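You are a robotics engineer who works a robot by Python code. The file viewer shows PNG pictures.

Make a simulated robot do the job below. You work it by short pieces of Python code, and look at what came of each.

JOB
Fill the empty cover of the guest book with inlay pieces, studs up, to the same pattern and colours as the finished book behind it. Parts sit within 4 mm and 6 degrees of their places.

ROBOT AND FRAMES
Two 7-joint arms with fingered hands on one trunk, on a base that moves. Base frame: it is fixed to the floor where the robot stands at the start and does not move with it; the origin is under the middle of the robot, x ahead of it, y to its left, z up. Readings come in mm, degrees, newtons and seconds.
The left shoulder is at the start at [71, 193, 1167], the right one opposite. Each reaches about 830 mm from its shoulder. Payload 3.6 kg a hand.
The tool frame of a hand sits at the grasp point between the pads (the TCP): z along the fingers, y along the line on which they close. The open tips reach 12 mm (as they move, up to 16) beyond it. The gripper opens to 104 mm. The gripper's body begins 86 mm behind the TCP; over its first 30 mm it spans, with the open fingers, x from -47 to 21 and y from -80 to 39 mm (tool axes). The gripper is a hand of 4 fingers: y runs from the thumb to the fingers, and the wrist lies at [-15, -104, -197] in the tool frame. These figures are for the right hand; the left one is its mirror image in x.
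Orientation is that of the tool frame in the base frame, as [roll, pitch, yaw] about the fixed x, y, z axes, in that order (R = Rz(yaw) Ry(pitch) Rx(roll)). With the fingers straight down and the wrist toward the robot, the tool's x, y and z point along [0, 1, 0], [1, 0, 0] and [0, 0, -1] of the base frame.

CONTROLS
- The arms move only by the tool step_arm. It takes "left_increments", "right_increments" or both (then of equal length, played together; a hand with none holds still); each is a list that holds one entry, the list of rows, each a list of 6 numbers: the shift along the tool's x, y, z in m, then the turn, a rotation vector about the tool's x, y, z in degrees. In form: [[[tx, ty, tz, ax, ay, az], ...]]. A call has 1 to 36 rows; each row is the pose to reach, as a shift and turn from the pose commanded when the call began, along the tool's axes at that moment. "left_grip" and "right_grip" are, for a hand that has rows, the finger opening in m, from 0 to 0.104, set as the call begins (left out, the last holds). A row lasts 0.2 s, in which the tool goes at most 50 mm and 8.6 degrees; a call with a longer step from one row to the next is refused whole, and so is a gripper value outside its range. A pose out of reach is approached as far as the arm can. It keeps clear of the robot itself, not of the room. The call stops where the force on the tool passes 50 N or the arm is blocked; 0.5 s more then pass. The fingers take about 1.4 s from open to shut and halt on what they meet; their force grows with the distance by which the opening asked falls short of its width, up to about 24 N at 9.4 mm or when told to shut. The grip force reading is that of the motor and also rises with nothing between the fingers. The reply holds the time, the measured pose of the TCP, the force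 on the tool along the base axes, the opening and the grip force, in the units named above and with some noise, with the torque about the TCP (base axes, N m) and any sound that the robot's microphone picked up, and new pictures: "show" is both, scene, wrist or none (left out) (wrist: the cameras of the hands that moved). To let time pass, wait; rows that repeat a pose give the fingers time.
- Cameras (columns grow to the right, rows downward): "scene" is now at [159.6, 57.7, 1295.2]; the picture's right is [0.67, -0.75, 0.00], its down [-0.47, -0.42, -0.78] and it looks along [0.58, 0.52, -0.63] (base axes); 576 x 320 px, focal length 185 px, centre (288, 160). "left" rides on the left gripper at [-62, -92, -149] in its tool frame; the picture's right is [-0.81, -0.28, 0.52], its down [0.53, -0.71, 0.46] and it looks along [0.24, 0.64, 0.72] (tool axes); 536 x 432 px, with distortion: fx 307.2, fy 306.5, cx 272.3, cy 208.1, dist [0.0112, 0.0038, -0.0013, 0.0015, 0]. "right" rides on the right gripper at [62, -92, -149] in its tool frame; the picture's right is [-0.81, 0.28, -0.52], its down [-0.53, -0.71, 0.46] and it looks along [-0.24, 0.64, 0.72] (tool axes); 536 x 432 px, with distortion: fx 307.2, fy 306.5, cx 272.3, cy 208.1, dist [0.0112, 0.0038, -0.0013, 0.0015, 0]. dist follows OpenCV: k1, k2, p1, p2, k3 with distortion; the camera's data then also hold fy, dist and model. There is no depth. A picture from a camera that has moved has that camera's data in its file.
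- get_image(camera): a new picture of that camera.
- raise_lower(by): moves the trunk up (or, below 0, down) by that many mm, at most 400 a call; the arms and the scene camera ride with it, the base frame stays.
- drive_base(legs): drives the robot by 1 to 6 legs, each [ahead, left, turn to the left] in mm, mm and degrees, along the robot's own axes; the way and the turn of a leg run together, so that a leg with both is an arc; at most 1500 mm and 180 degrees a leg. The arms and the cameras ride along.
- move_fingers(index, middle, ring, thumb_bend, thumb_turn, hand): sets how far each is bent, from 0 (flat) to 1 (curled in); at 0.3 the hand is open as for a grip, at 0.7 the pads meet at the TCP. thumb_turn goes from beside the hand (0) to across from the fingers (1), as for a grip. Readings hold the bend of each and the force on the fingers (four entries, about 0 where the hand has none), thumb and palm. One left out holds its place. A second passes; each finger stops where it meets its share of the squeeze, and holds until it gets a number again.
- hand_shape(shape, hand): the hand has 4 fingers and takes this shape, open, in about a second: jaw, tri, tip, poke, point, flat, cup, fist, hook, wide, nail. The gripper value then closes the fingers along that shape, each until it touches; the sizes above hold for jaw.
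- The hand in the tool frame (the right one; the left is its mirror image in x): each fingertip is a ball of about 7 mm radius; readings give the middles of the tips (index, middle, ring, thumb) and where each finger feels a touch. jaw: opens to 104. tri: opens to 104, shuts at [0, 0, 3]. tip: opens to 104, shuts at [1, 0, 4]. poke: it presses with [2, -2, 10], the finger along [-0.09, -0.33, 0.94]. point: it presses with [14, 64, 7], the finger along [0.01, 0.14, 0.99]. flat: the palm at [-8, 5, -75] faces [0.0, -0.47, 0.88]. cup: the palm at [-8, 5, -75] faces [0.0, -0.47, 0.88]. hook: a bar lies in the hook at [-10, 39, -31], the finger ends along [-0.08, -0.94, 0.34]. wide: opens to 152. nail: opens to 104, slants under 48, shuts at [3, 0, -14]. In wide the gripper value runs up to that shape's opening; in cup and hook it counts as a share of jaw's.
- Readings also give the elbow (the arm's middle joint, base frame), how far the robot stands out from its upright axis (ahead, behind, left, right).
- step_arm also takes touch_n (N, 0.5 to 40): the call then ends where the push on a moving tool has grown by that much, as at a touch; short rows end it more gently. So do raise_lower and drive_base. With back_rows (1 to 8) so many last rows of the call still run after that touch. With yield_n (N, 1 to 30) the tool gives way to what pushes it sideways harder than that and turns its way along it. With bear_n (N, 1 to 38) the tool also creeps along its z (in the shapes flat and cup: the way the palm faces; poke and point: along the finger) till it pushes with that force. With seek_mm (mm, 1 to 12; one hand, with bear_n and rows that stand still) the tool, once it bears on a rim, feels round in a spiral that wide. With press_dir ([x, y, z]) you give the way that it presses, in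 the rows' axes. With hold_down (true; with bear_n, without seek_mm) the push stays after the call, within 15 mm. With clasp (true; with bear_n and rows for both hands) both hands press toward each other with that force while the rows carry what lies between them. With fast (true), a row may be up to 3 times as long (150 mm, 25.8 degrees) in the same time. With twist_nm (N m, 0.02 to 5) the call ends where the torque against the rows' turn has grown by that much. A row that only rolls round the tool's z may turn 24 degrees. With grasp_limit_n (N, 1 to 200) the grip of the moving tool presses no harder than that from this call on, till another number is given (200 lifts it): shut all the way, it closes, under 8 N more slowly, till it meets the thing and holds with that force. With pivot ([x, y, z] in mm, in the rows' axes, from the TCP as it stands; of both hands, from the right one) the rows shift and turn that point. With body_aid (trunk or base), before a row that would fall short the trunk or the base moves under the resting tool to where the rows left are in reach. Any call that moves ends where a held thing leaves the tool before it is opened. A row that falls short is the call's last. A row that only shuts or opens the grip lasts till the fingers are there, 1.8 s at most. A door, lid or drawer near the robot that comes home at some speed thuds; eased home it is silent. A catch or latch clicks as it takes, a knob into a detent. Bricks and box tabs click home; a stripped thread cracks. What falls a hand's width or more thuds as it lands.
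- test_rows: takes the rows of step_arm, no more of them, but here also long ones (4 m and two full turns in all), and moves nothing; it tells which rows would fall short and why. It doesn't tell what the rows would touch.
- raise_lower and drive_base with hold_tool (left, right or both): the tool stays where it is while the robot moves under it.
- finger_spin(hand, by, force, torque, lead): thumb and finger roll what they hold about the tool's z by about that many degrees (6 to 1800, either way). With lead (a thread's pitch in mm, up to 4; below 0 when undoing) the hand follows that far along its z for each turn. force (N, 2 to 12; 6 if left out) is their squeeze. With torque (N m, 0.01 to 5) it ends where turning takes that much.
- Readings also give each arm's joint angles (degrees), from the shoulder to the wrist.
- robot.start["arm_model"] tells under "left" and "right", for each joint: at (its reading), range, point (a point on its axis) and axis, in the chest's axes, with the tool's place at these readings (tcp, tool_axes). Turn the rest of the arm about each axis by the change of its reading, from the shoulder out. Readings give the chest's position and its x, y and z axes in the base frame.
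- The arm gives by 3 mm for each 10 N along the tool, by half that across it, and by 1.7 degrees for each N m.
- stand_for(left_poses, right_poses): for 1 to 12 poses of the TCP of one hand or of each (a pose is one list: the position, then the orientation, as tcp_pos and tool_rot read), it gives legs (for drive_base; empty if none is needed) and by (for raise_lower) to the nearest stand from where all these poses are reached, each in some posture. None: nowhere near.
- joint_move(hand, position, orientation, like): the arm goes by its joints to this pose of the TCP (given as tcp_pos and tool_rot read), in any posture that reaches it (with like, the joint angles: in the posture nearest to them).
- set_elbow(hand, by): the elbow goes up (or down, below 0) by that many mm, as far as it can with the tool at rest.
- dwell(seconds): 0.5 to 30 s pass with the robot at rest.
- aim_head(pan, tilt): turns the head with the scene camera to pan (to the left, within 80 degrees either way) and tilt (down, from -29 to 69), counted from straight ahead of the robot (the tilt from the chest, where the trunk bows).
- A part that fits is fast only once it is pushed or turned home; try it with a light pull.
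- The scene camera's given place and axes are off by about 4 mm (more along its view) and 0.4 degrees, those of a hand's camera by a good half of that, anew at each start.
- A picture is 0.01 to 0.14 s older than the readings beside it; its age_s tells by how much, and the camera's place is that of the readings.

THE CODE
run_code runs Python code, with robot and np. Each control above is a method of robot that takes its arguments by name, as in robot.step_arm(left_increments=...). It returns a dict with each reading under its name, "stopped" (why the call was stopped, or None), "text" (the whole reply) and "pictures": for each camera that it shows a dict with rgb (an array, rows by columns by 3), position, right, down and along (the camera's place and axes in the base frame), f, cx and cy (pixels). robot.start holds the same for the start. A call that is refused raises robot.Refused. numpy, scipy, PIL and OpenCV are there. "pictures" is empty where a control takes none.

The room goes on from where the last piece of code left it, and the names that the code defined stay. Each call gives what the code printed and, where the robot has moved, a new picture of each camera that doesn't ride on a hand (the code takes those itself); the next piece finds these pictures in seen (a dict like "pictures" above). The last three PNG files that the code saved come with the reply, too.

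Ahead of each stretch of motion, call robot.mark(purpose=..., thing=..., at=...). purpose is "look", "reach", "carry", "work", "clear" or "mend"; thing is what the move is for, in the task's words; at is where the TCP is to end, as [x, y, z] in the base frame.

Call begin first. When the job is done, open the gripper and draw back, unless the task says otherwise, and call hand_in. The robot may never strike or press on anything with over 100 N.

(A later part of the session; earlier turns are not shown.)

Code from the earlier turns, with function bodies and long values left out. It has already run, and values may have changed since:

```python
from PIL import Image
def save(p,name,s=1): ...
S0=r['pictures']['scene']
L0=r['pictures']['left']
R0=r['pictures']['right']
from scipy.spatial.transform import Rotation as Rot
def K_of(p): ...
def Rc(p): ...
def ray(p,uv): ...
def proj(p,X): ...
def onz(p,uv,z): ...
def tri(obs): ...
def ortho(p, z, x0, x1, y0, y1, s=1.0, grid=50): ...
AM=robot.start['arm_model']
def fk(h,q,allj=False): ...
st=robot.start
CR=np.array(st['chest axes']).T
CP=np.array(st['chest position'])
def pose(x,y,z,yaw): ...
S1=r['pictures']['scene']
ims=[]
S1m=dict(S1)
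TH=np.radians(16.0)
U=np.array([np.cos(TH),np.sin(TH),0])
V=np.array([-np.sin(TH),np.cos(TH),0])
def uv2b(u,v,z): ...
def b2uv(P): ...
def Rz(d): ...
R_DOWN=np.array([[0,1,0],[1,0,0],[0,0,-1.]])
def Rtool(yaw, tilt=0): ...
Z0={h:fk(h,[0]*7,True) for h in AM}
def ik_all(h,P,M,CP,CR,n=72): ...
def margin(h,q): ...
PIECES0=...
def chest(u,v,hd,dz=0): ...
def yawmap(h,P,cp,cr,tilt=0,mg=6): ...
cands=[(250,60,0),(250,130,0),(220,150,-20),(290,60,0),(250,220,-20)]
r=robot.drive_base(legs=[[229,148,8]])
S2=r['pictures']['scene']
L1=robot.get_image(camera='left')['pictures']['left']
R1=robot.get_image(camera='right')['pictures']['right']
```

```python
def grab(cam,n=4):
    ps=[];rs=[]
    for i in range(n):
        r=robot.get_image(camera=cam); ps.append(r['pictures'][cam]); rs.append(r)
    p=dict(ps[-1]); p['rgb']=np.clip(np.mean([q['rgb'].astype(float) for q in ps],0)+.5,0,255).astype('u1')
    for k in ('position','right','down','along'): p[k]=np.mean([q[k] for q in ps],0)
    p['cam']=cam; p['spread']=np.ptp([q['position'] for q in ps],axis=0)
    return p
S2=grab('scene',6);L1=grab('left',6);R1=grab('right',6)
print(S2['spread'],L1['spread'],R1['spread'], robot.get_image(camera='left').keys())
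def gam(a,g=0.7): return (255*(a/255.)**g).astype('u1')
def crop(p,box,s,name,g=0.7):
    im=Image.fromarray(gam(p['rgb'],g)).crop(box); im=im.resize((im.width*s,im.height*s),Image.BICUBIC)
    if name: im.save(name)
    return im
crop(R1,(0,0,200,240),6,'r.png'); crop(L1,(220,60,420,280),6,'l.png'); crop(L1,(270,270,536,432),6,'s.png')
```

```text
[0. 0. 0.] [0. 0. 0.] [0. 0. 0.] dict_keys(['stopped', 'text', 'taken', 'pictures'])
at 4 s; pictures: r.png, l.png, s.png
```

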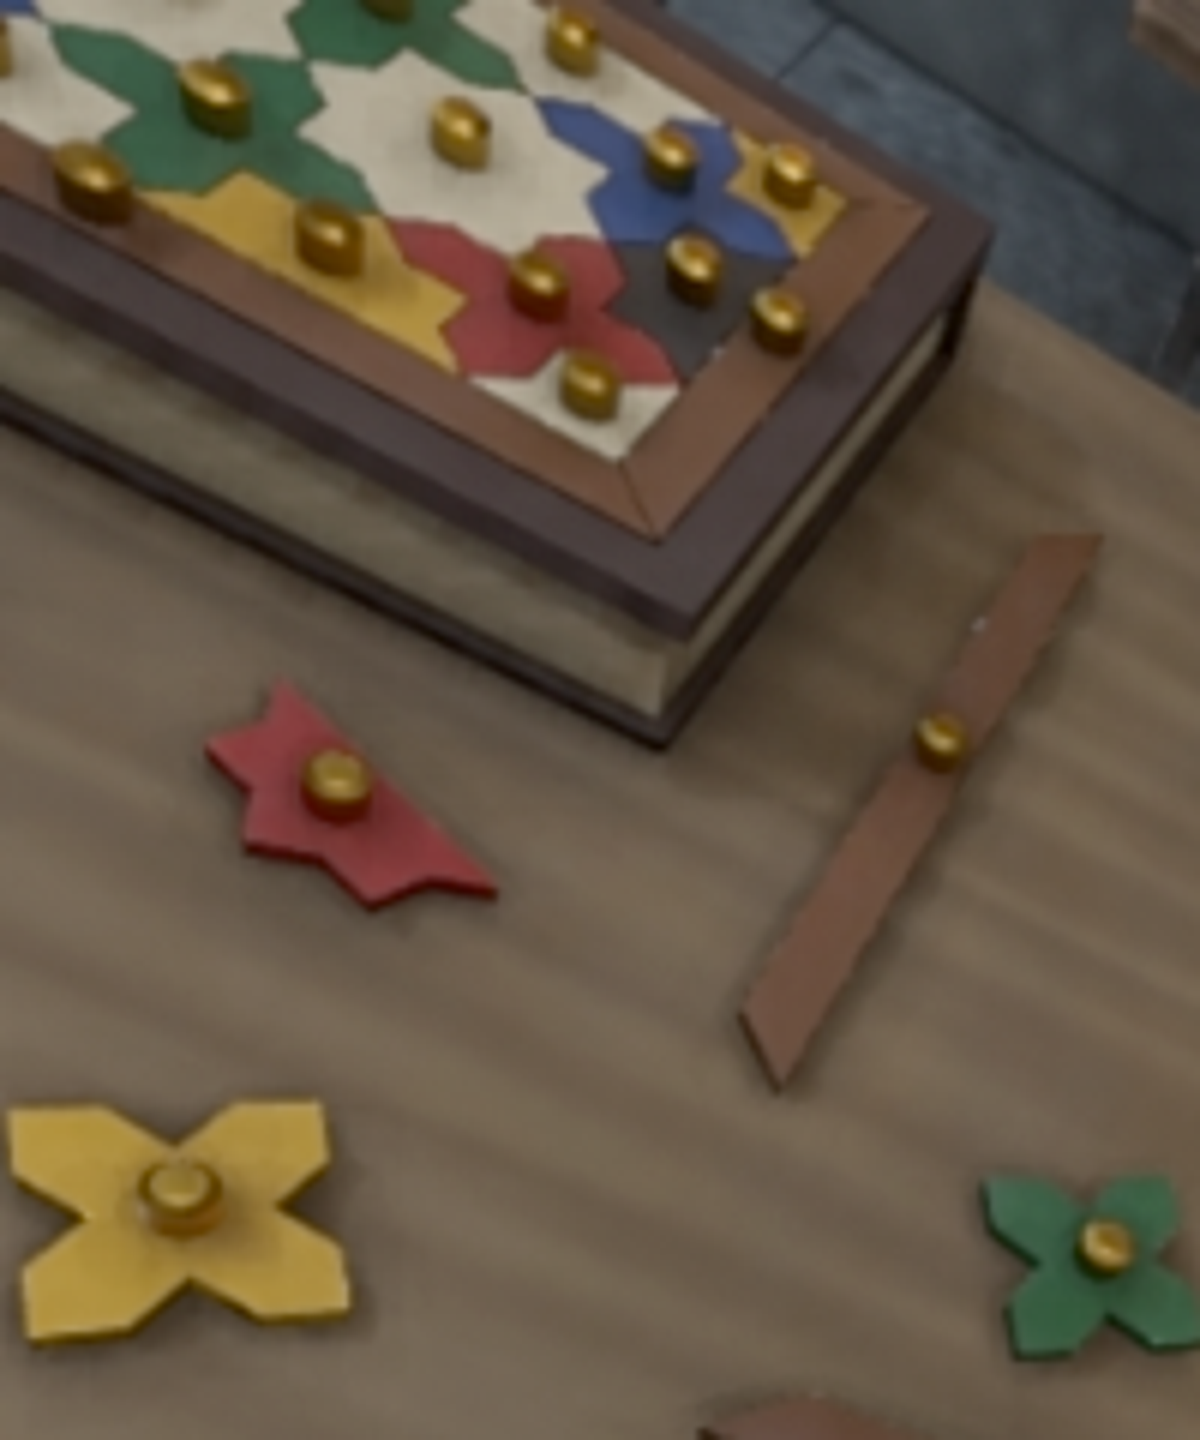

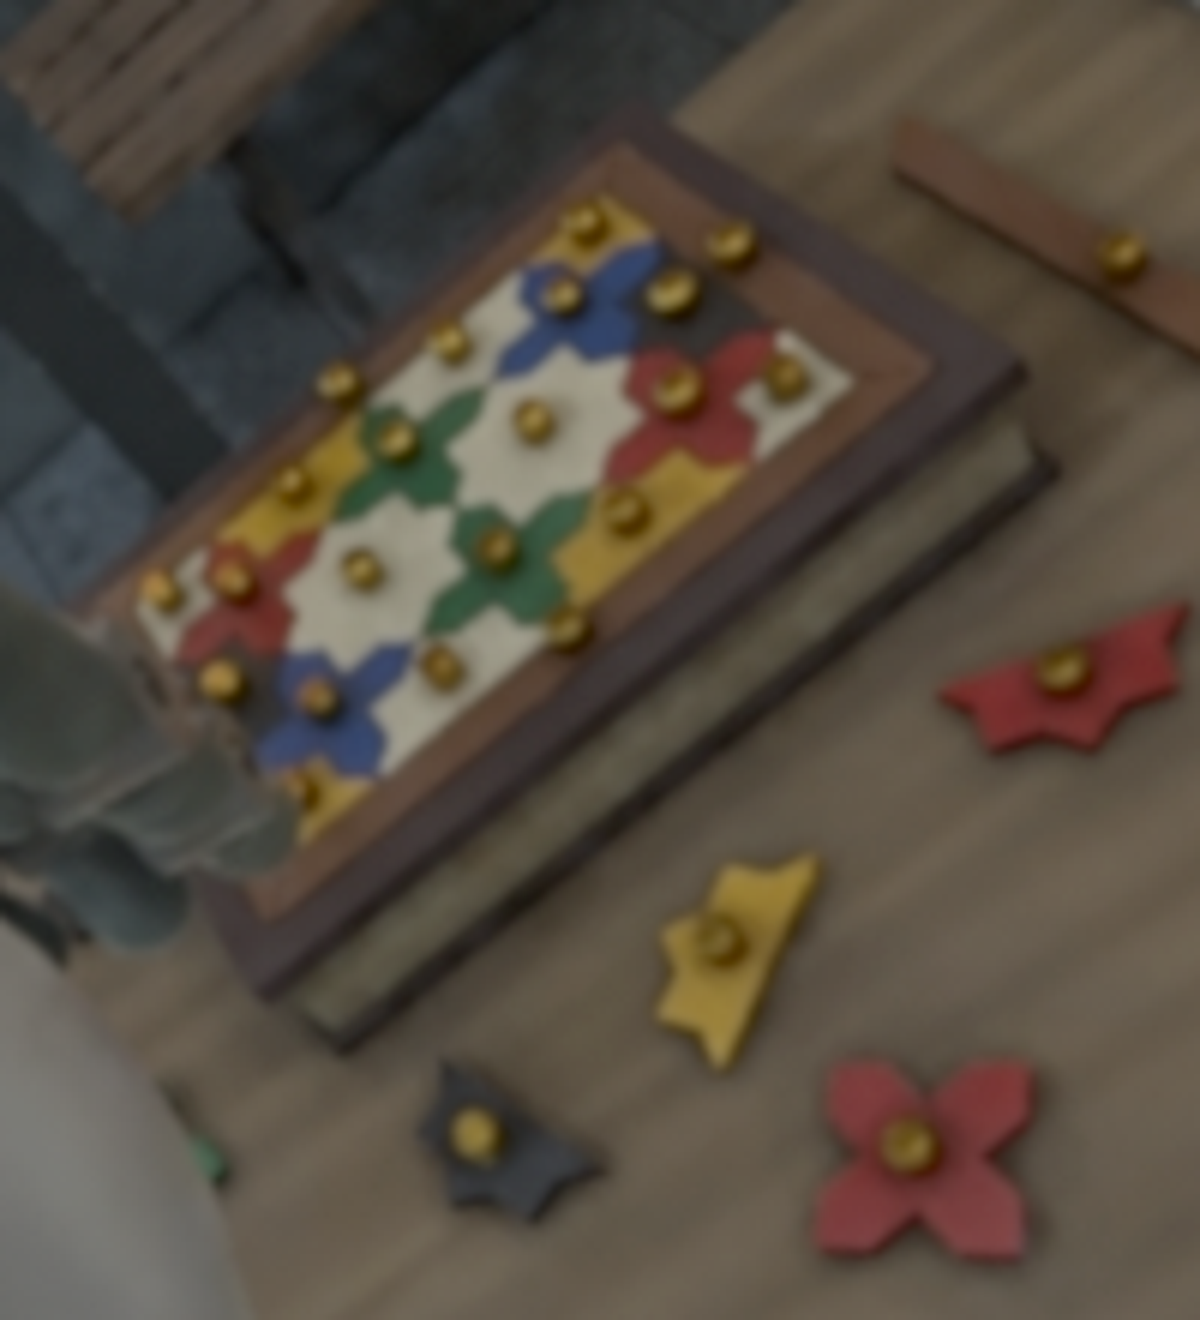

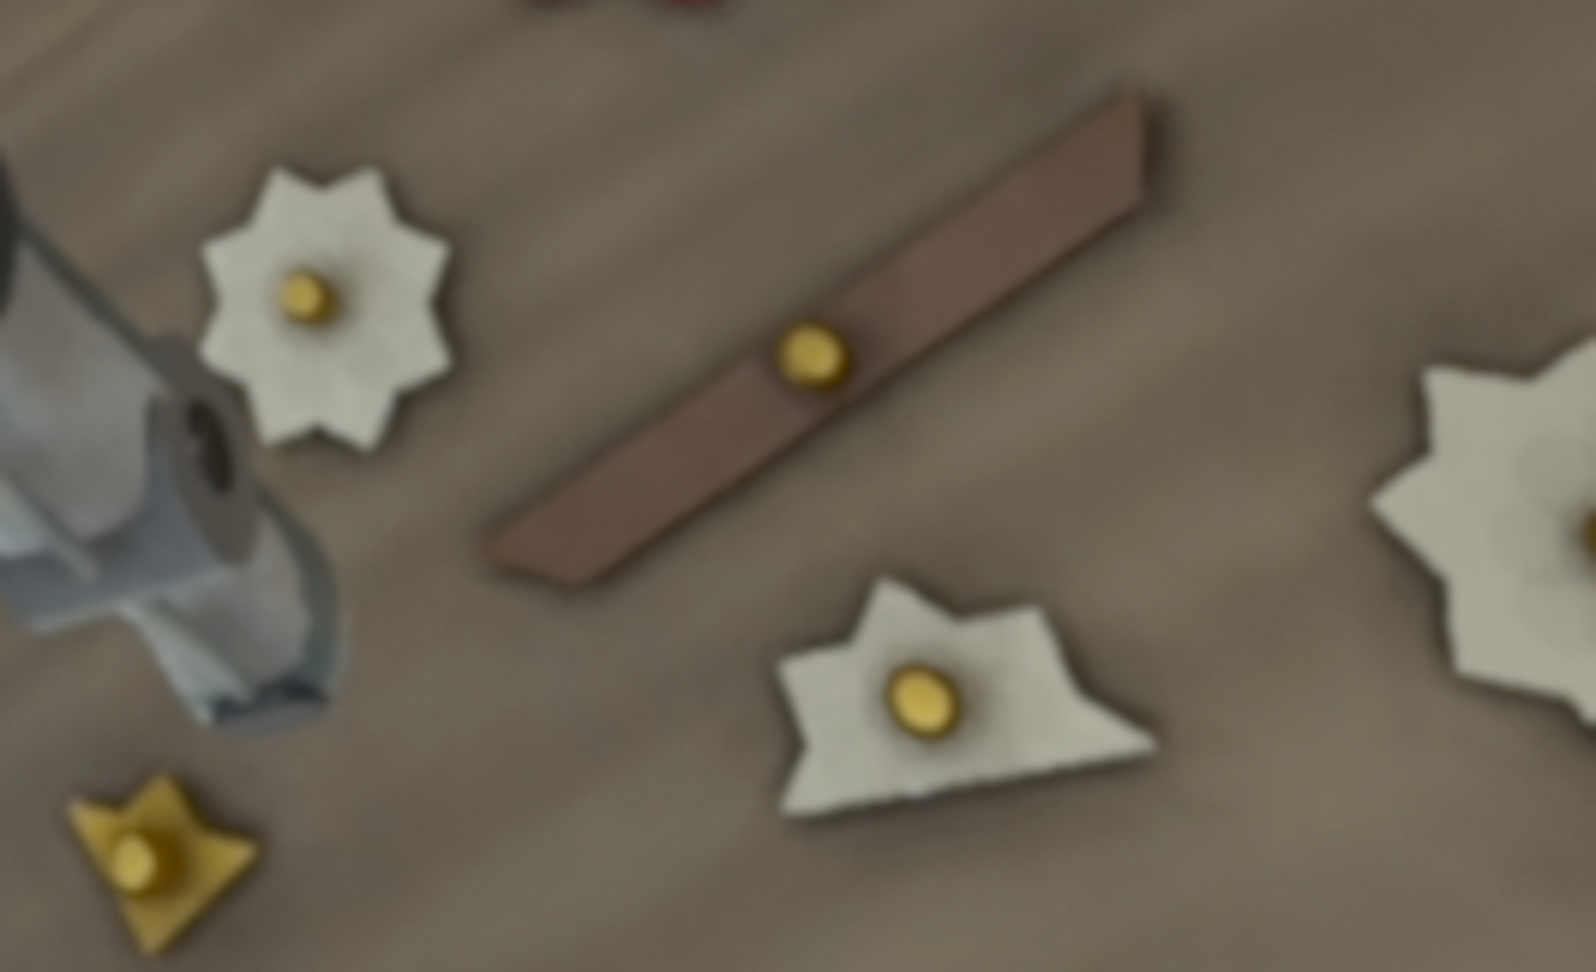

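```python
lib=r'''
import numpy as np, cv2
from PIL import Image, ImageDraw
from scipy.spatial.transform import Rotation as Rot
from scipy.optimize import least_squares
from scipy.ndimage import map_coordinates
G=dict(a=66.,w=16.,g=0.2,t=4.,sr=6.,sh=12.)
def star_pts(a):
    R=a/2; r=R*np.cos(np.pi/4)/np.cos(np.pi/8)
    return np.array([[(R if i%2==0 else r)*np.cos(i*np.pi/8),(R if i%2==0 else r)*np.sin(i*np.pi/8)] for i in range(16)])
def inset(P,g):
    d=np.roll(P,-1,0)-P; d/=np.linalg.norm(d,axis=1)[:,None]; n=np.c_[-d[:,1],d[:,0]]; m=np.roll(n,1,0)
    return P+g*(n+m)/(1+(n*m).sum(1))[:,None]
def centroid(P):
    Q=np.roll(P,-1,0); c=P[:,0]*Q[:,1]-P[:,1]*Q[:,0]; return ((P+Q)*c[:,None]).sum(0)/(3*c.sum())
def raw(kind,G=G):
    a=G['a'];w=G['w'];S=star_pts(a)
    if kind=='s': return S
    if kind=='h': return S[:9]                       # flat edge on the x axis, body toward +y
    if kind=='q': return np.vstack([[0,0],S[:5]])    # corner at the origin, body in +x +y
    if kind=='c':
        seg=(S[:5]-a/2)[::-1][:4]; out=[]
        for k in range(4):
            c,s=np.cos(k*np.pi/2),np.sin(k*np.pi/2); out.append(seg@np.array([[c,s],[-s,c]]))
        return np.vstack(out)
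    if kind in 'LS':                                  # outer edge at -y, inner edge at +y
        l=(1.5 if kind=='L' else 1.0)*a
        return np.array([[-l-w,-w/2],[l+w,-w/2],[l,w/2],[-l,w/2]])
def shape(kind,G=G):
    P=raw(kind,G); c=centroid(P) if kind in 'hq' else np.zeros(2)
    return inset(P,G['g'])-c
def R2(d): c,s=np.cos(np.radians(d)),np.sin(np.radians(d)); return np.array([[c,-s],[s,c]])
def place(P,pose,z): return np.c_[P@R2(pose[2]).T+np.array(pose[:2]),np.full(len(P),float(z))]
def samples(P,step=3.,end=2.):
    # (edge index, fraction)
    out=[]
    for i in range(len(P)):
        L=np.linalg.norm(P[(i+1)%len(P)]-P[i]); n=max(1,int((L-2*end)/step))
        for j in range(n): out.append((i,(end+(L-2*end)*(j+.5)/n)/L))
    o=np.array(out); return o[:,0].astype(int),o[:,1]
def at(P,ei,fr): return P[ei]*(1-fr[:,None])+P[(ei+1)%len(P)]*fr[:,None]
CAL={'scene':np.zeros(6),'left':np.zeros(6),'right':np.zeros(6)}
def campose(p,cal=None):
    if '_R' not in p:
        M=np.array([p['right'],p['down'],p['along']],float).T; u,s,vt=np.linalg.svd(M); p['_R']=u@vt
    c=CAL[p['cam']] if cal is None else cal
    R=p['_R']; return R@Rot.from_rotvec(np.radians(c[3:])).as_matrix(), np.array(p['position'],float)+R@c[:3]
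def pj(p,X,cal=None):
    R,o=campose(p,cal); X=np.array(X,float); C=(X.reshape(-1,3)-o)@R
    d=p.get('dist',np.zeros(5)); zz=np.maximum(C[:,2],1e-3)
    x=C[:,0]/zz;y=C[:,1]/zz;r2=np.minimum(x*x+y*y,9);k=1+d[0]*r2+d[1]*r2*r2
    xd=x*k+2*d[2]*x*y+d[3]*(r2+2*x*x); yd=y*k+d[2]*(r2+2*y*y)+2*d[3]*x*y
    uv=np.c_[p['f']*xd+p['cx']+PIXOFF,p.get('fy',p['f'])*yd+p['cy']+PIXOFF]
    return uv[0] if X.ndim==1 else uv
PIXOFF=-0.5
def rays(p,uv):
    R,o=campose(p); K=np.array([[p['f'],0,p['cx']+PIXOFF],[0,p.get('fy',p['f']),p['cy']+PIXOFF],[0,0,1.]])
    n=cv2.undistortPoints(np.array(uv,float).reshape(-1,1,2),K,np.array(p.get('dist',np.zeros(5)),float)).reshape(-1,2)
    return o,np.c_[n,np.ones(len(n))]@R.T
def hit(p,uv,z):
    o,v=rays(p,uv); X=o+v*((z-o[2])/v[:,2])[:,None]; return X if np.ndim(uv)>1 else X[0]
def fimg(p):
    if '_f' not in p: p['_f']=(255*(p['rgb']/255.)**0.85).astype('f4')
    return p['_f']
def samp(p,uv):
    sh=uv.shape[:-1]; q=uv.reshape(-1,1,2).astype('f4'); out=[]
    for i in range(0,len(q),30000): out.append(cv2.remap(fimg(p),q[i:i+30000,:,0].copy(),q[i:i+30000,:,1].copy(),cv2.INTER_CUBIC,borderMode=cv2.BORDER_REPLICATE))
    return np.vstack(out).reshape(*sh,3)
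def free(p,uv,mg=3):
    H,W=p['rgb'].shape[:2]; ok=(uv[:,0]>mg)&(uv[:,0]<W-1-mg)&(uv[:,1]>mg)&(uv[:,1]<H-1-mg)
    if p.get('mask') is not None:
        i=np.clip(np.round(uv).astype(int),0,[W-1,H-1]); ok&=~p['mask'][i[:,1],i[:,0]]
    return ok
def find_edges(p,X,T,win=3.,sign=0,thr=3.):
    # X points on an edge, T its direction (anticlockwise outline seen from above). sign -1: darker outside, +1 brighter outside
    uv=pj(p,X); t=pj(p,X+T*.5)-uv; t/=np.linalg.norm(t,axis=1)[:,None]
    n=np.c_[-t[:,1],t[:,0]]
    ts=np.arange(-win-.75,win+.76,.25)
    q=uv[:,None,None,:]+ts[None,:,None,None]*n[:,None,None,:]+np.array([-1,0,1.])[None,None,:,None]*t[:,None,None,:]
    I=samp(p,q).mean(2); D=I[:,4:]-I[:,:-4]; tt=ts[2:-2]
    g=np.linalg.norm(D,axis=2)
    sg=np.broadcast_to(sign,(len(X),))[:,None]
    g=np.where(sg*D.sum(2)<0,g*0.2,g)
    k=(g*np.exp(-.5*(tt/(1.5*win))**2)).argmax(1); ok=(k>0)&(k<len(tt)-1); k=np.clip(k,1,len(tt)-2); i=np.arange(len(X))
    # centroid of the peak above 60 percent
    gm=g[i,k][:,None]; wgt=np.clip(g-.6*gm,0,None)*(np.abs(tt[None]-tt[k][:,None])<=1.6)
    off=(wgt*tt).sum(1)/np.maximum(wgt.sum(1),1e-6)
    ok&=(gm[:,0]>thr)&free(p,uv)
    return uv+off[:,None]*n,n,ok,gm[:,0]
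def stud_hides(p,X,studs,G=G,mg=1.5):
    R,o=campose(p); hid=np.zeros(len(X),bool)
    for s in studs:   # s = base centre (x,y,z)
        for h in np.linspace(0,G['sh'],5):
            z=s[2]+h; Y=X+(o-X)*((z-X[:,2])/(o[2]-X[:,2]))[:,None]
            hid|=(np.hypot(Y[:,0]-s[0],Y[:,1]-s[1])<G['sr']+mg)&(z>=X[:,2]-.5)
    return hid
def view(p,c,z,half=50,s=6,yaw=16.,polys=(),pts=(),g=0.7,halfv=None):
    # top view round c; picture up = heading yaw
    hv=halfv or half; n=int(2*half*s); m=int(2*hv*s)
    a=half-(np.arange(n)+.5)/s; b=hv-(np.arange(m)+.5)/s
    B,A=np.meshgrid(b,a); Rr=R2(yaw)
    XY=np.stack([A,B],-1)@Rr.T+np.array(c[:2])
    uv=pj(p,np.c_[XY.reshape(-1,2),np.full(n*m,float(z))]).reshape(n,m,2).astype('f4')
    im=cv2.remap((255*(p['rgb']/255.)**g).astype('u1'),uv[...,0].copy(),uv[...,1].copy(),cv2.INTER_CUBIC)
    im=np.ascontiguousarray(im)
    def topx(P):
        P=np.array(P,float)
        if P.shape[1]==3:
            R,o=campose(p); P=o+(P-o)*((z-o[2])/(P[:,2]-o[2]))[:,None]
        q=(P[:,:2]-np.array(c[:2]))@Rr; return np.c_[(hv-q[:,1])*s-.5,(half-q[:,0])*s-.5]
    for P,col in polys: cv2.polylines(im,[np.round(topx(P)*16).astype(np.int32)],True,col,1,cv2.LINE_AA,4)
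    for P,col in pts:
        if len(P):
            for q in topx(P): cv2.circle(im,tuple(np.round(q*16).astype(int).tolist()),24,col,-1,cv2.LINE_AA,4)
    return Image.fromarray(im)
def sheet(ims,cols,name):
    w=max(i.width for i in ims);h=max(i.height for i in ims); rows=-(-len(ims)//cols)
    S=Image.new('RGB',(w*cols,h*rows))
    for k,i in enumerate(ims): S.paste(i,((k%cols)*w,(k//cols)*h))
    S.save(name)
def circ(c,r,z,n=24): a=np.linspace(0,2*np.pi,n,endpoint=False); return np.c_[c[0]+r*np.cos(a),c[1]+r*np.sin(a),np.full(n,float(z))]
'''
open('lib.py','w').write(lib); exec(lib)
for p,c in ((S0,'scene'),(S1m,'scene'),(L0,'left'),(R0,'right')): p['cam']=c
# hand-picked points for first sizes
def tri2(obs):
    A=np.zeros((3,3));b=np.zeros(3)
    for p,uv in obs:
        o,v=rays(p,[np.array(uv)-.5]);v=v[0]/np.linalg.norm(v[0]);M=np.eye(3)-np.outer(v,v);A+=M;b+=M@o
    X=np.linalg.solve(A,b); return np.round(X,1),[np.round(pj(p,X)+.5-uv,1) for p,uv in obs]
r6=lambda x,y:(R1,(x/6,y/6)); l6=lambda x,y:(L1,(220+x/6,60+y/6))
for n,o in dict(outNR=[r6(690,612),l6(1024,362)],outFR=[r6(992,226),l6(637,102)],inNR=[r6(657,542),l6(935,364)],inFR=[r6(928,208),l6(624,140)],fNR=[r6(620,462),l6(854,382)],fFR=[r6(846,200),l6(606,194)],mid=[r6(305,62),l6(457,510)],
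  red1=[r6(497,888),l6(1190,602)],red2=[r6(283,676),l6(940,692)],bot=[r6(662,750),l6(1060,472)],studred=[r6(336,775),l6(1066,664)],studstar=[r6(453,117),l6(534,416)]).items(): print(n,tri2(o))
sheet([view(R1,(860,620),878,110,3,halfv=145),view(L1,(860,620),878,110,3,halfv=145)],2,'s.png')
view(S2,uv2b(800,150,0),830,350,1.5,halfv=550).save('l.png')
```

```text
outNR (array([810.1, 488.8, 885.3]), [array([-0.8,  1.4]), array([-0.8, -1.1])])
outFR (array([987.6, 541.8, 887.1]), [array([-0.4,  0.8]), array([-0.4, -0.7])])
inNR (array([821.4, 506.3, 886.1]), [array([-0.2,  0.3]), array([-0.2, -0.2])])
inFR (array([968.7, 550.1, 891.2]), [array([-0.5,  0.9]), array([-0.5, -0.8])])
fNR (array([831.1, 525.1, 886.4]), [array([-0.6,  1. ]), array([-0.6, -0.8])])
fFR (array([950.8, 561.5, 890. ]), [array([-0.3,  0.6]), array([-0.3, -0.5])])
mid (array([863.4, 636. , 887.4]), [array([-0.5,  1. ]), array([-0.5, -0.7])])
red1 (array([752.6, 480.5, 841.9]), [array([-0.5,  0.8]), array([-0.5, -0.6])])
red2 (array([760.3, 540.8, 843.7]), [array([-0.7,  1.1]), array([-0.7, -0.9])])
bot (array([811.5, 489.2, 838.8]), [array([-0.3,  0.6]), array([-0.4, -0.5])])
studred (array([744.3, 512.3, 852.5]), [array([-0.6,  0.9]), array([-0.6, -0.7])])
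studstar (array([868.5, 603.6, 899.1]), [array([-0.5,  1. ]), array([-0.5, -0.7])])
at 4 s; pictures: s.png, l.png
```

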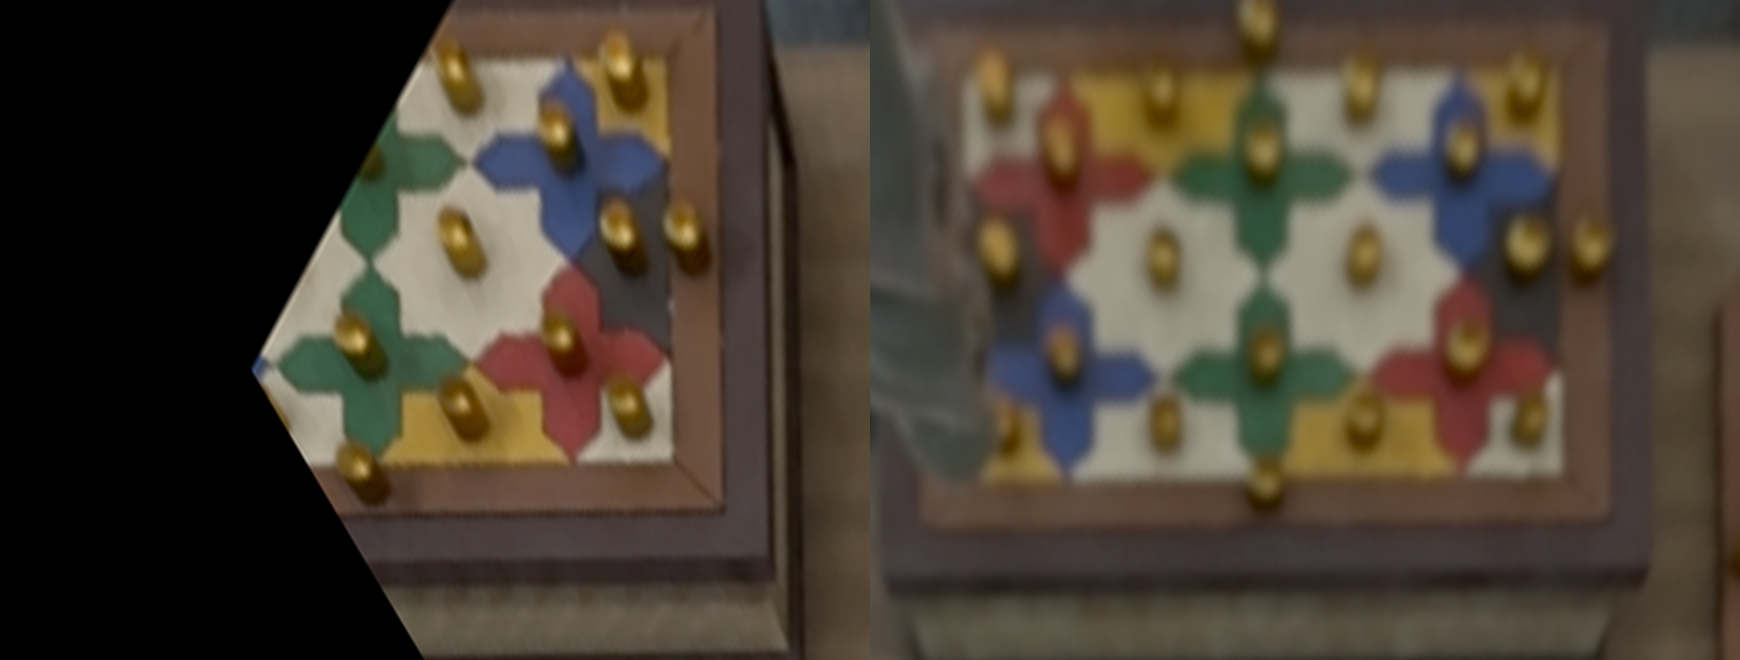

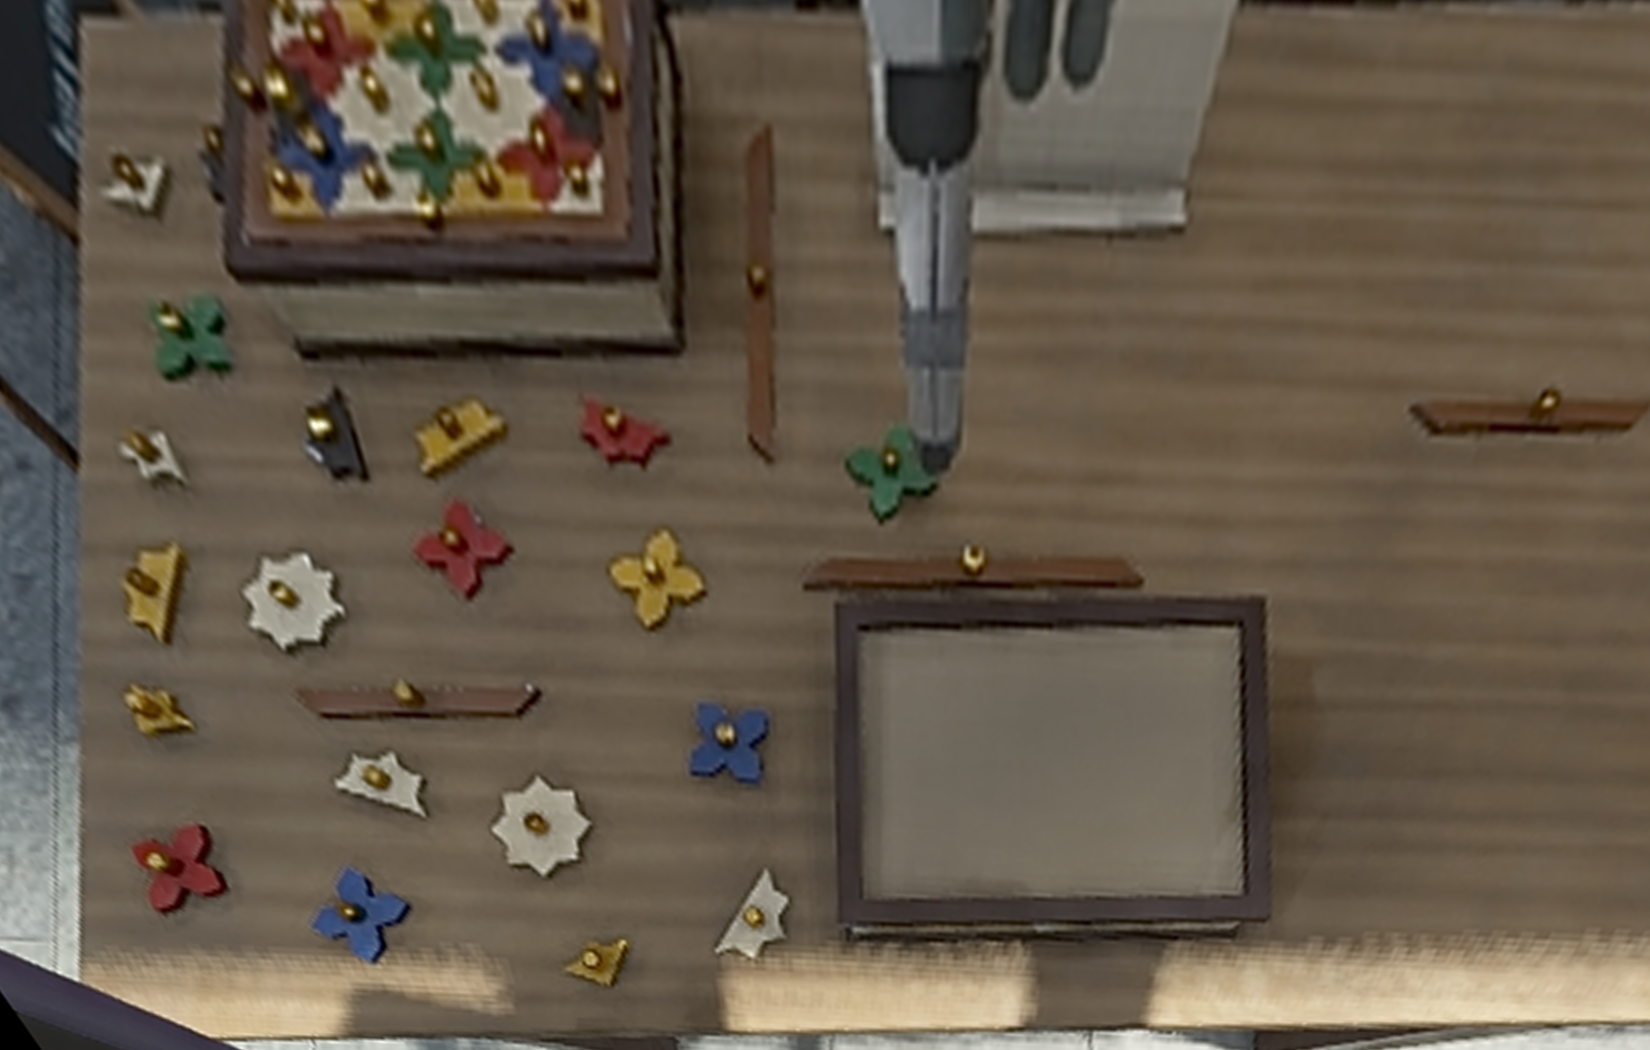

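```python
def px2b(px,py): return uv2b(800+(525-py)/1.5,150+(825-px)/1.5,0)[:2]
init=dict(wqB=('q',142,188,None),gcA=('c',191,337,None),wqA=('q',156,457,None),dhA=('h',337,440,None),yhB=('h',457,433,None),rh=('h',622,437,None),lsA=('L',761,290,0),gcB=('c',892,472,None),ssB=('S',1540,415,90),
 yhA=('h',155,590,None),wsB=('s',293,601,None),rcB=('c',463,549,None),yc=('c',658,579,None),lsB=('L',974,573,-90),yqB=('q',160,713,None),ssA=('S',418,700,90),bcB=('c',729,742,None),whB=('h',385,783,None),wsA=('s',541,826,None),rcA=('c',180,868,None),bcA=('c',362,915,None),yqA=('q',604,964,None),whA=('h',758,917,None))
PC={}
def coarse(p,kind,c,z,th=None,rng=4,ths=None):
    P=shape(kind); ei,fr=samples(P,2.,1.); Xi=at(inset(P,2.),ei,fr); Xo=at(inset(P,-2.5),ei,fr)
    per={'s':45,'c':90}.get(kind,360); best=(-1,None)
    if ths is None: ths=np.arange(0,per,3.) if th is None else th+np.arange(-4,4.1,1)
    dd=np.array([(i,j) for i in np.arange(-rng,rng+.1,1) for j in np.arange(-rng,rng+.1,1)])
    for t in ths:
        A=place(Xi,(*c,t),z)[None]+np.c_[dd,np.zeros(len(dd))][:,None];B=place(Xo,(*c,t),z)[None]+np.c_[dd,np.zeros(len(dd))][:,None]
        ua=pj(p,A.reshape(-1,3));ub=pj(p,B.reshape(-1,3)); ok=(free(p,ua)&free(p,ub)).reshape(len(dd),-1)[...,None]
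        a=samp(p,ua).reshape(len(dd),-1,3);b=samp(p,ub).reshape(len(dd),-1,3)
        sc=np.linalg.norm(((a-b)*ok).sum(1)/np.maximum(ok.sum(1),len(Xi)*.3),axis=1); k=sc.argmax()
        if sc[k]>best[0]: best=(sc[k],np.array([*(np.array(c[:2])+dd[k]),t]))
    return best[1]
for k,(kind,px,py,th) in init.items():
    c=px2b(px,py)
    if th is not None: pose_=np.array([*c,16+th+(0 if k!='lsA' else 0)],float)
    else: pose_=coarse(S2,kind,c,830)
    PC[k]=dict(kind=kind,pose=pose_)
# strips: lsA lies along u with its outer edge to the right; lsB outer edge near; ssA, ssB outer edge far
PC['lsA']['pose'][2]=16; PC['lsB']['pose'][2]=16-90; PC['ssA']['pose'][2]=106; PC['ssB']['pose'][2]=106
view(S2,uv2b(800,150,0),830,350,1.5,halfv=580,polys=[(place(shape(d['kind']),d['pose'],830),(0,255,255)) for d in PC.values()]).save('l.png')
```

```text
at 4 s; pictures: l.png
```

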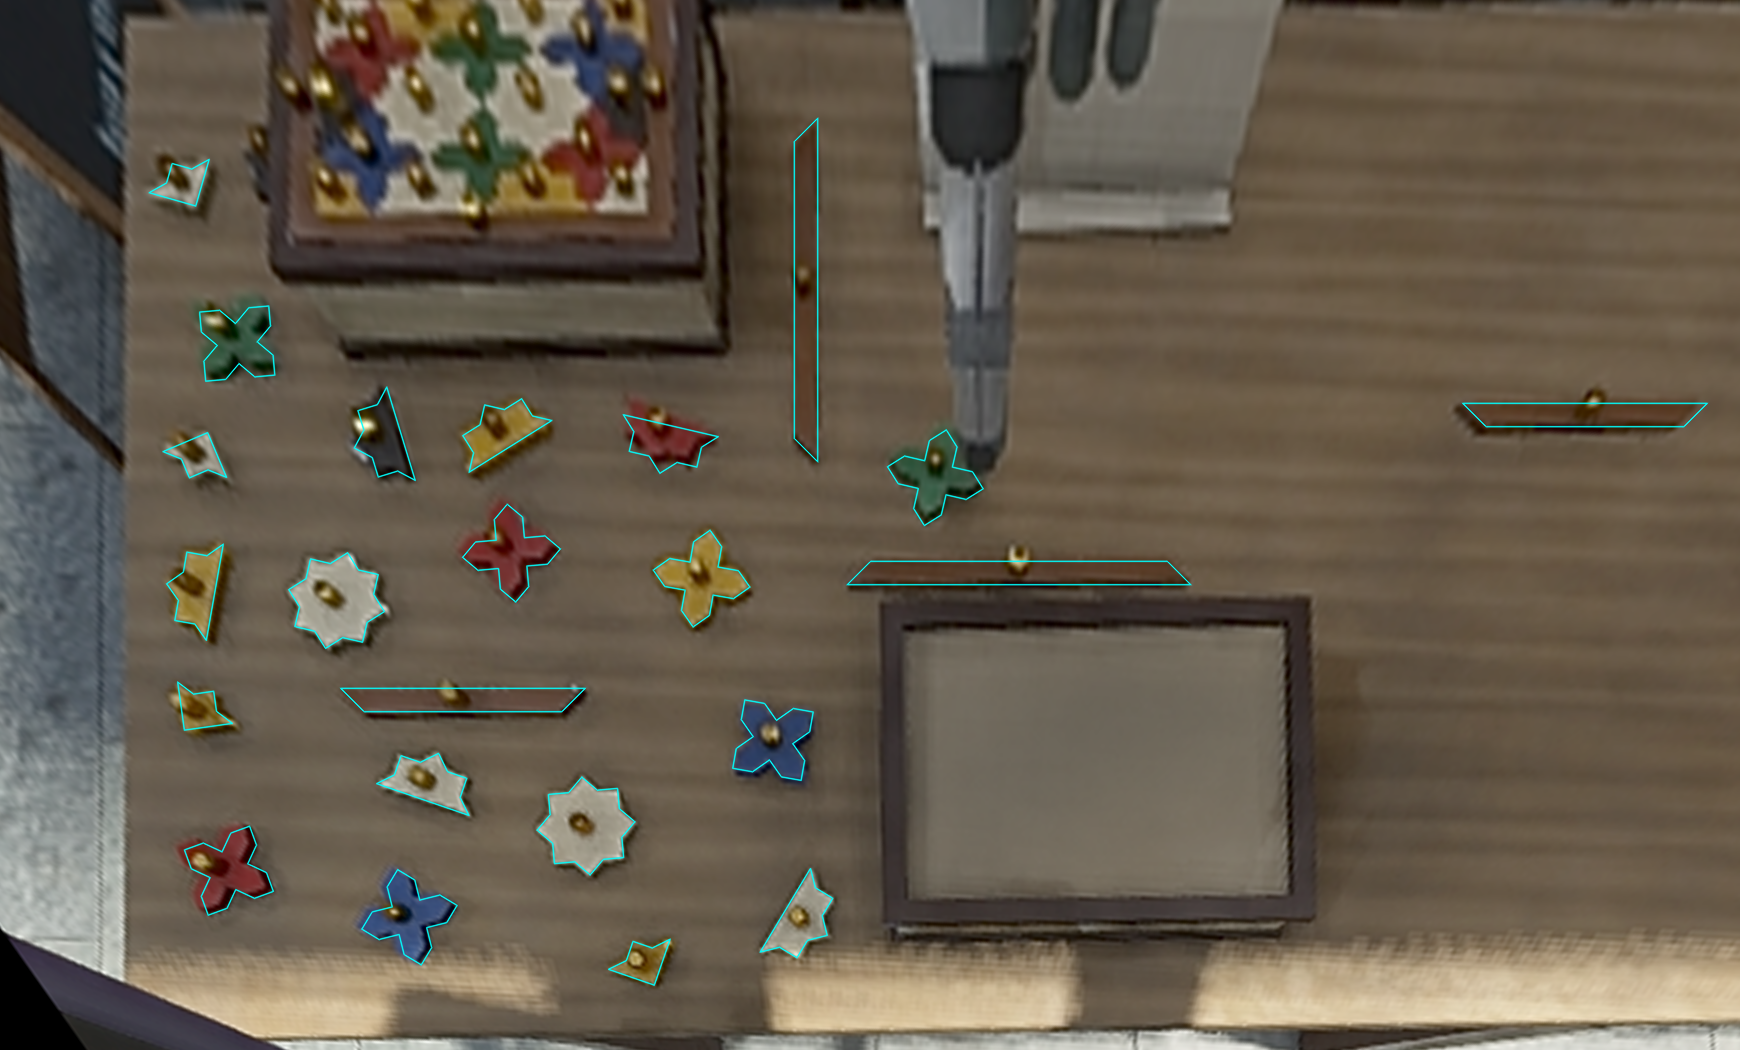

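```python
def mkmask(polys,shape_=(432,536),s=2,d=3):
    m=np.zeros(shape_,'u1')
    for P in polys: cv2.fillPoly(m,[np.round(np.array(P)/s).astype(np.int32)],1)
    return cv2.dilate(m,np.ones((2*d+1,2*d+1),'u1'))>0
ML=mkmask([[(0,370),(150,325),(300,265),(350,255),(400,265),(440,310),(500,345),(540,395),(530,415),(500,440),(470,445),(520,520),(545,600),(620,660),(660,745),(650,785),(610,785),(580,750),(530,750),(495,690),(440,665),(330,580),(280,670),(160,755),(135,864),(0,864)]])
MR=mkmask([[(1072,335),(900,295),(760,245),(700,250),(660,290),(600,320),(545,380),(550,410),(590,435),(610,445),(560,530),(540,610),(470,655),(428,745),(435,785),(480,785),(510,745),(560,735),(590,685),(650,655),(770,565),(830,665),(950,755),(990,864),(1072,864)]])
for p in (L0,L1): p['mask']=ML
for p in (R0,R1): p['mask']=MR
S2['mask']=mkmask([[(780,0),(1000,0),(940,200),(870,200),(870,350),(825,350),(785,130)]],(320,576),3,1)
S1m['mask']=S2['mask']
S0['mask']=mkmask([[(500,100),(780,220),(800,350),(650,400),(640,260),(500,200)],[(1085,250),(1728,0),(1728,560),(1350,580),(1230,705),(1190,700),(1240,480),(1100,360)]],(320,576),3,1)
def edge_obs(p,P,pose,z,win,sign=0,studs=None,step=3.,end=2.,thr=3.,sel=None):
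    ei,fr=samples(P,step,end)
    W=place(P,pose,z); X=at(W,ei,fr); T=W[(ei+1)%len(W)]-W[ei]; T/=np.linalg.norm(T,axis=1)[:,None]
    uv,n,ok,g=find_edges(p,X,T,win,sign,thr)
    if studs is not None and len(studs): ok&=~stud_hides(p,X,studs)
    if sel is not None: ok&=sel(X,T)
    return dict(p=p,ei=ei[ok],fr=fr[ok],uv=uv[ok],n=n[ok],g=g[ok],tot=len(ei))
def resid(o,W,cal=None): return ((pj(o['p'],at(W,o['ei'],o['fr']),cal)-o['uv'])*o['n']).sum(1)
def fit1(p,kind,pose,z,wins=(3,2,1.5),sign=-1):
    P=shape(kind); pose=np.array(pose,float)
    for win in wins:
        o=edge_obs(p,P,pose,z,win,sign,[(*pose[:2],z)])
        if len(o['ei'])<.4*o['tot']: return None,None,None
        s=least_squares(lambda x:resid(o,place(P,x,z)),pose,loss='soft_l1',f_scale=.4); pose=s.x
    return pose,o,np.sqrt(np.mean(s.fun**2))
IM=dict(S0=S0,S1=S1m,S2=S2,L0=L0,L1=L1,R0=R0,R1=R1)
hidden={('S0','lsB'),('S1','lsB'),('L0','lsB'),('R0','lsB')}
OBS=[];ims=[]
for k,d in PC.items():
    if k in('dhA',): continue
    for nm,p in IM.items():
        if (nm,k) in hidden: continue
        if free(p,pj(p,place(shape(d['kind']),d['pose'],830))).mean()<.7: continue
        q=coarse(p,d['kind'],d['pose'][:2],830,d['pose'][2],rng=12 if nm[0]!='S' else 7,ths=d['pose'][2]+np.array([-2,0,2.])) if d['kind'] not in 'LS' else None
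        if q is None: continue
        q,o,rms=fit1(p,d['kind'],q,830,(3,2,1.5) if nm[0]!='S' else (1.5,1,1))
        if q is None: continue
        print(k,nm,np.round(q-d['pose'],1),len(o['ei']),round(rms,2),end=' | ')
        OBS.append((k,nm,o,q))
        if nm[0]!='S': ims.append(view(p,q,830,42,2.5,polys=[(place(shape(d['kind']),q,830),(0,255,255))]))
    print()
sheet(ims,7,'s.png')
```

```text
wqB S1 [-3.9  0.   1.2] 24 0.46 | wqB S2 [-0.4 -0.3  0.3] 25 0.18 | 
gcA S1 [9.5 6.5 1.2] 39 0.37 | gcA S2 [6.  5.3 5.9] 33 0.43 | 
wqA S1 [ 4.6  2.4 -1.9] 25 0.18 | wqA S2 [-0.1 -0.1  0.3] 24 0.13 | 
yhB S0 [ 0.5 -0.9 -2.8] 38 0.26 | yhB S1 [ 2.7  2.5 -2.2] 39 0.2 | yhB S2 [-0.5  0.4 -0.6] 39 0.16 | yhB L1 [ 2.2 -2.3 -0.3] 43 0.28 | 
rh S0 [11.2  6.9 -8.9] 35 0.48 | rh S1 [ 10.    7.3 -10.2] 35 0.39 | rh S2 [ 3.9  5.8 -5.2] 31 0.58 | rh L1 [ 10.9   2.  -11.4] 28 0.34 | rh R1 [ 3.7  5.5 10.3] 19 0.84 | 

gcB S0 [10.5  2.  -6.6] 38 0.41 | gcB S1 [ 8.7  4.3 -1.4] 41 0.47 | gcB L0 [14.6  2.3 -2.8] 30 0.62 | gcB R0 [17.4 12.9 -1.3] 43 0.62 | gcB R1 [10.   2.2 -1.4] 44 0.52 | 

yhA S0 [ 2.3 -5.1 -1.9] 41 0.24 | yhA S1 [ 5.3  2.3 -0.9] 41 0.08 | yhA S2 [ 0.4  0.2 -0.8] 41 0.1 | yhA L0 [ 7.   3.  -0.2] 32 0.2 | 
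wsB S0 [ 2.7 -3.7  0.4] 47 0.2 | wsB S1 [4.7 2.2 1.6] 45 0.13 | wsB S2 [ 0.1 -0.1  1.3] 48 0.23 | 
rcB S0 [11.   5.5 -4.2] 43 0.53 | rcB S1 [ 8.1  8.1 -0.1] 39 0.42 | rcB S2 [ 3.5  4.5 -6.4] 42 0.52 | rcB L1 [ 5.1  1.5 -0.6] 48 0.15 | 
yc S0 [ 3.5 -0.4 -1.1] 44 0.2 | yc S1 [ 4.   2.7 -0.4] 43 0.15 | yc S2 [ 0.4 -0.  -0.6] 46 0.09 | yc L0 [ 7.6  1.8 -0.8] 34 0.17 | yc L1 [ 2.2 -4.4 -0.6] 48 0.26 | yc R1 [ 1.8  2.8 -0.6] 45 0.25 | 

yqB S0 [ 3.9 -5.4  0.5] 22 0.34 | yqB S1 [5.6 2.9 1.5] 22 0.14 | yqB S2 [-0.2 -0.1  1.9] 24 0.17 | yqB L0 [5.9 2.2 2.4] 22 0.34 | yqB L1 [ 0.2 -5.2  0.9] 27 0.24 | 

bcB S0 [5.2 2.9 0.6] 44 0.41 | bcB S1 [ 5.5  3.5 -2.6] 47 0.57 | bcB S2 [0.5 0.9 0.9] 48 0.44 | bcB L0 [5.4 0.9 1.3] 47 0.41 | 
whB S0 [ 3.8 -2.4  4.6] 40 0.22 | whB S1 [6.  3.3 1.5] 39 0.16 | whB S2 [0.1 0.4 1.6] 44 0.12 | whB L1 [ 0.8 -5.1  1.7] 44 0.37 | 
wsA S0 [ 4.  -0.7 -1.7] 48 0.08 | wsA S1 [ 5.2  3.2 -2.1] 48 0.12 | wsA S2 [-0.6 -0.3 -1.5] 48 0.14 | wsA L0 [ 5.6  0.6 -1.1] 40 0.38 | 
rcA S0 [5.9 4.  1.7] 36 0.34 | rcA S1 [ 9.4  3.  -6.5] 30 0.6 | rcA S2 [ 0.8  5.8 -0.1] 44 0.5 | 
bcA S0 [6.8 2.8 8.1] 42 0.49 | bcA S1 [ 8.8  5.4 -0.5] 34 0.64 | bcA S2 [ 0.5  4.4 -1.4] 42 0.48 | 
yqA S0 [ 7.1 -0.2  1.1] 25 0.17 | yqA S1 [ 7.5  3.9 -0.7] 26 0.15 | yqA S2 [ 0.2 -0.3 -0.5] 28 0.19 | yqA L0 [ 6.7  0.4 -0.4] 29 0.18 | 
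whA S0 [5.8 1.  0.1] 40 0.17 | whA S1 [ 5.9  4.2 -0.9] 39 0.11 | whA S2 [-0.1 -0.5 -0.9] 43 0.17 | whA L0 [ 5.8  0.8 -0.6] 44 0.33 |
at 4 s; pictures: s.png
```

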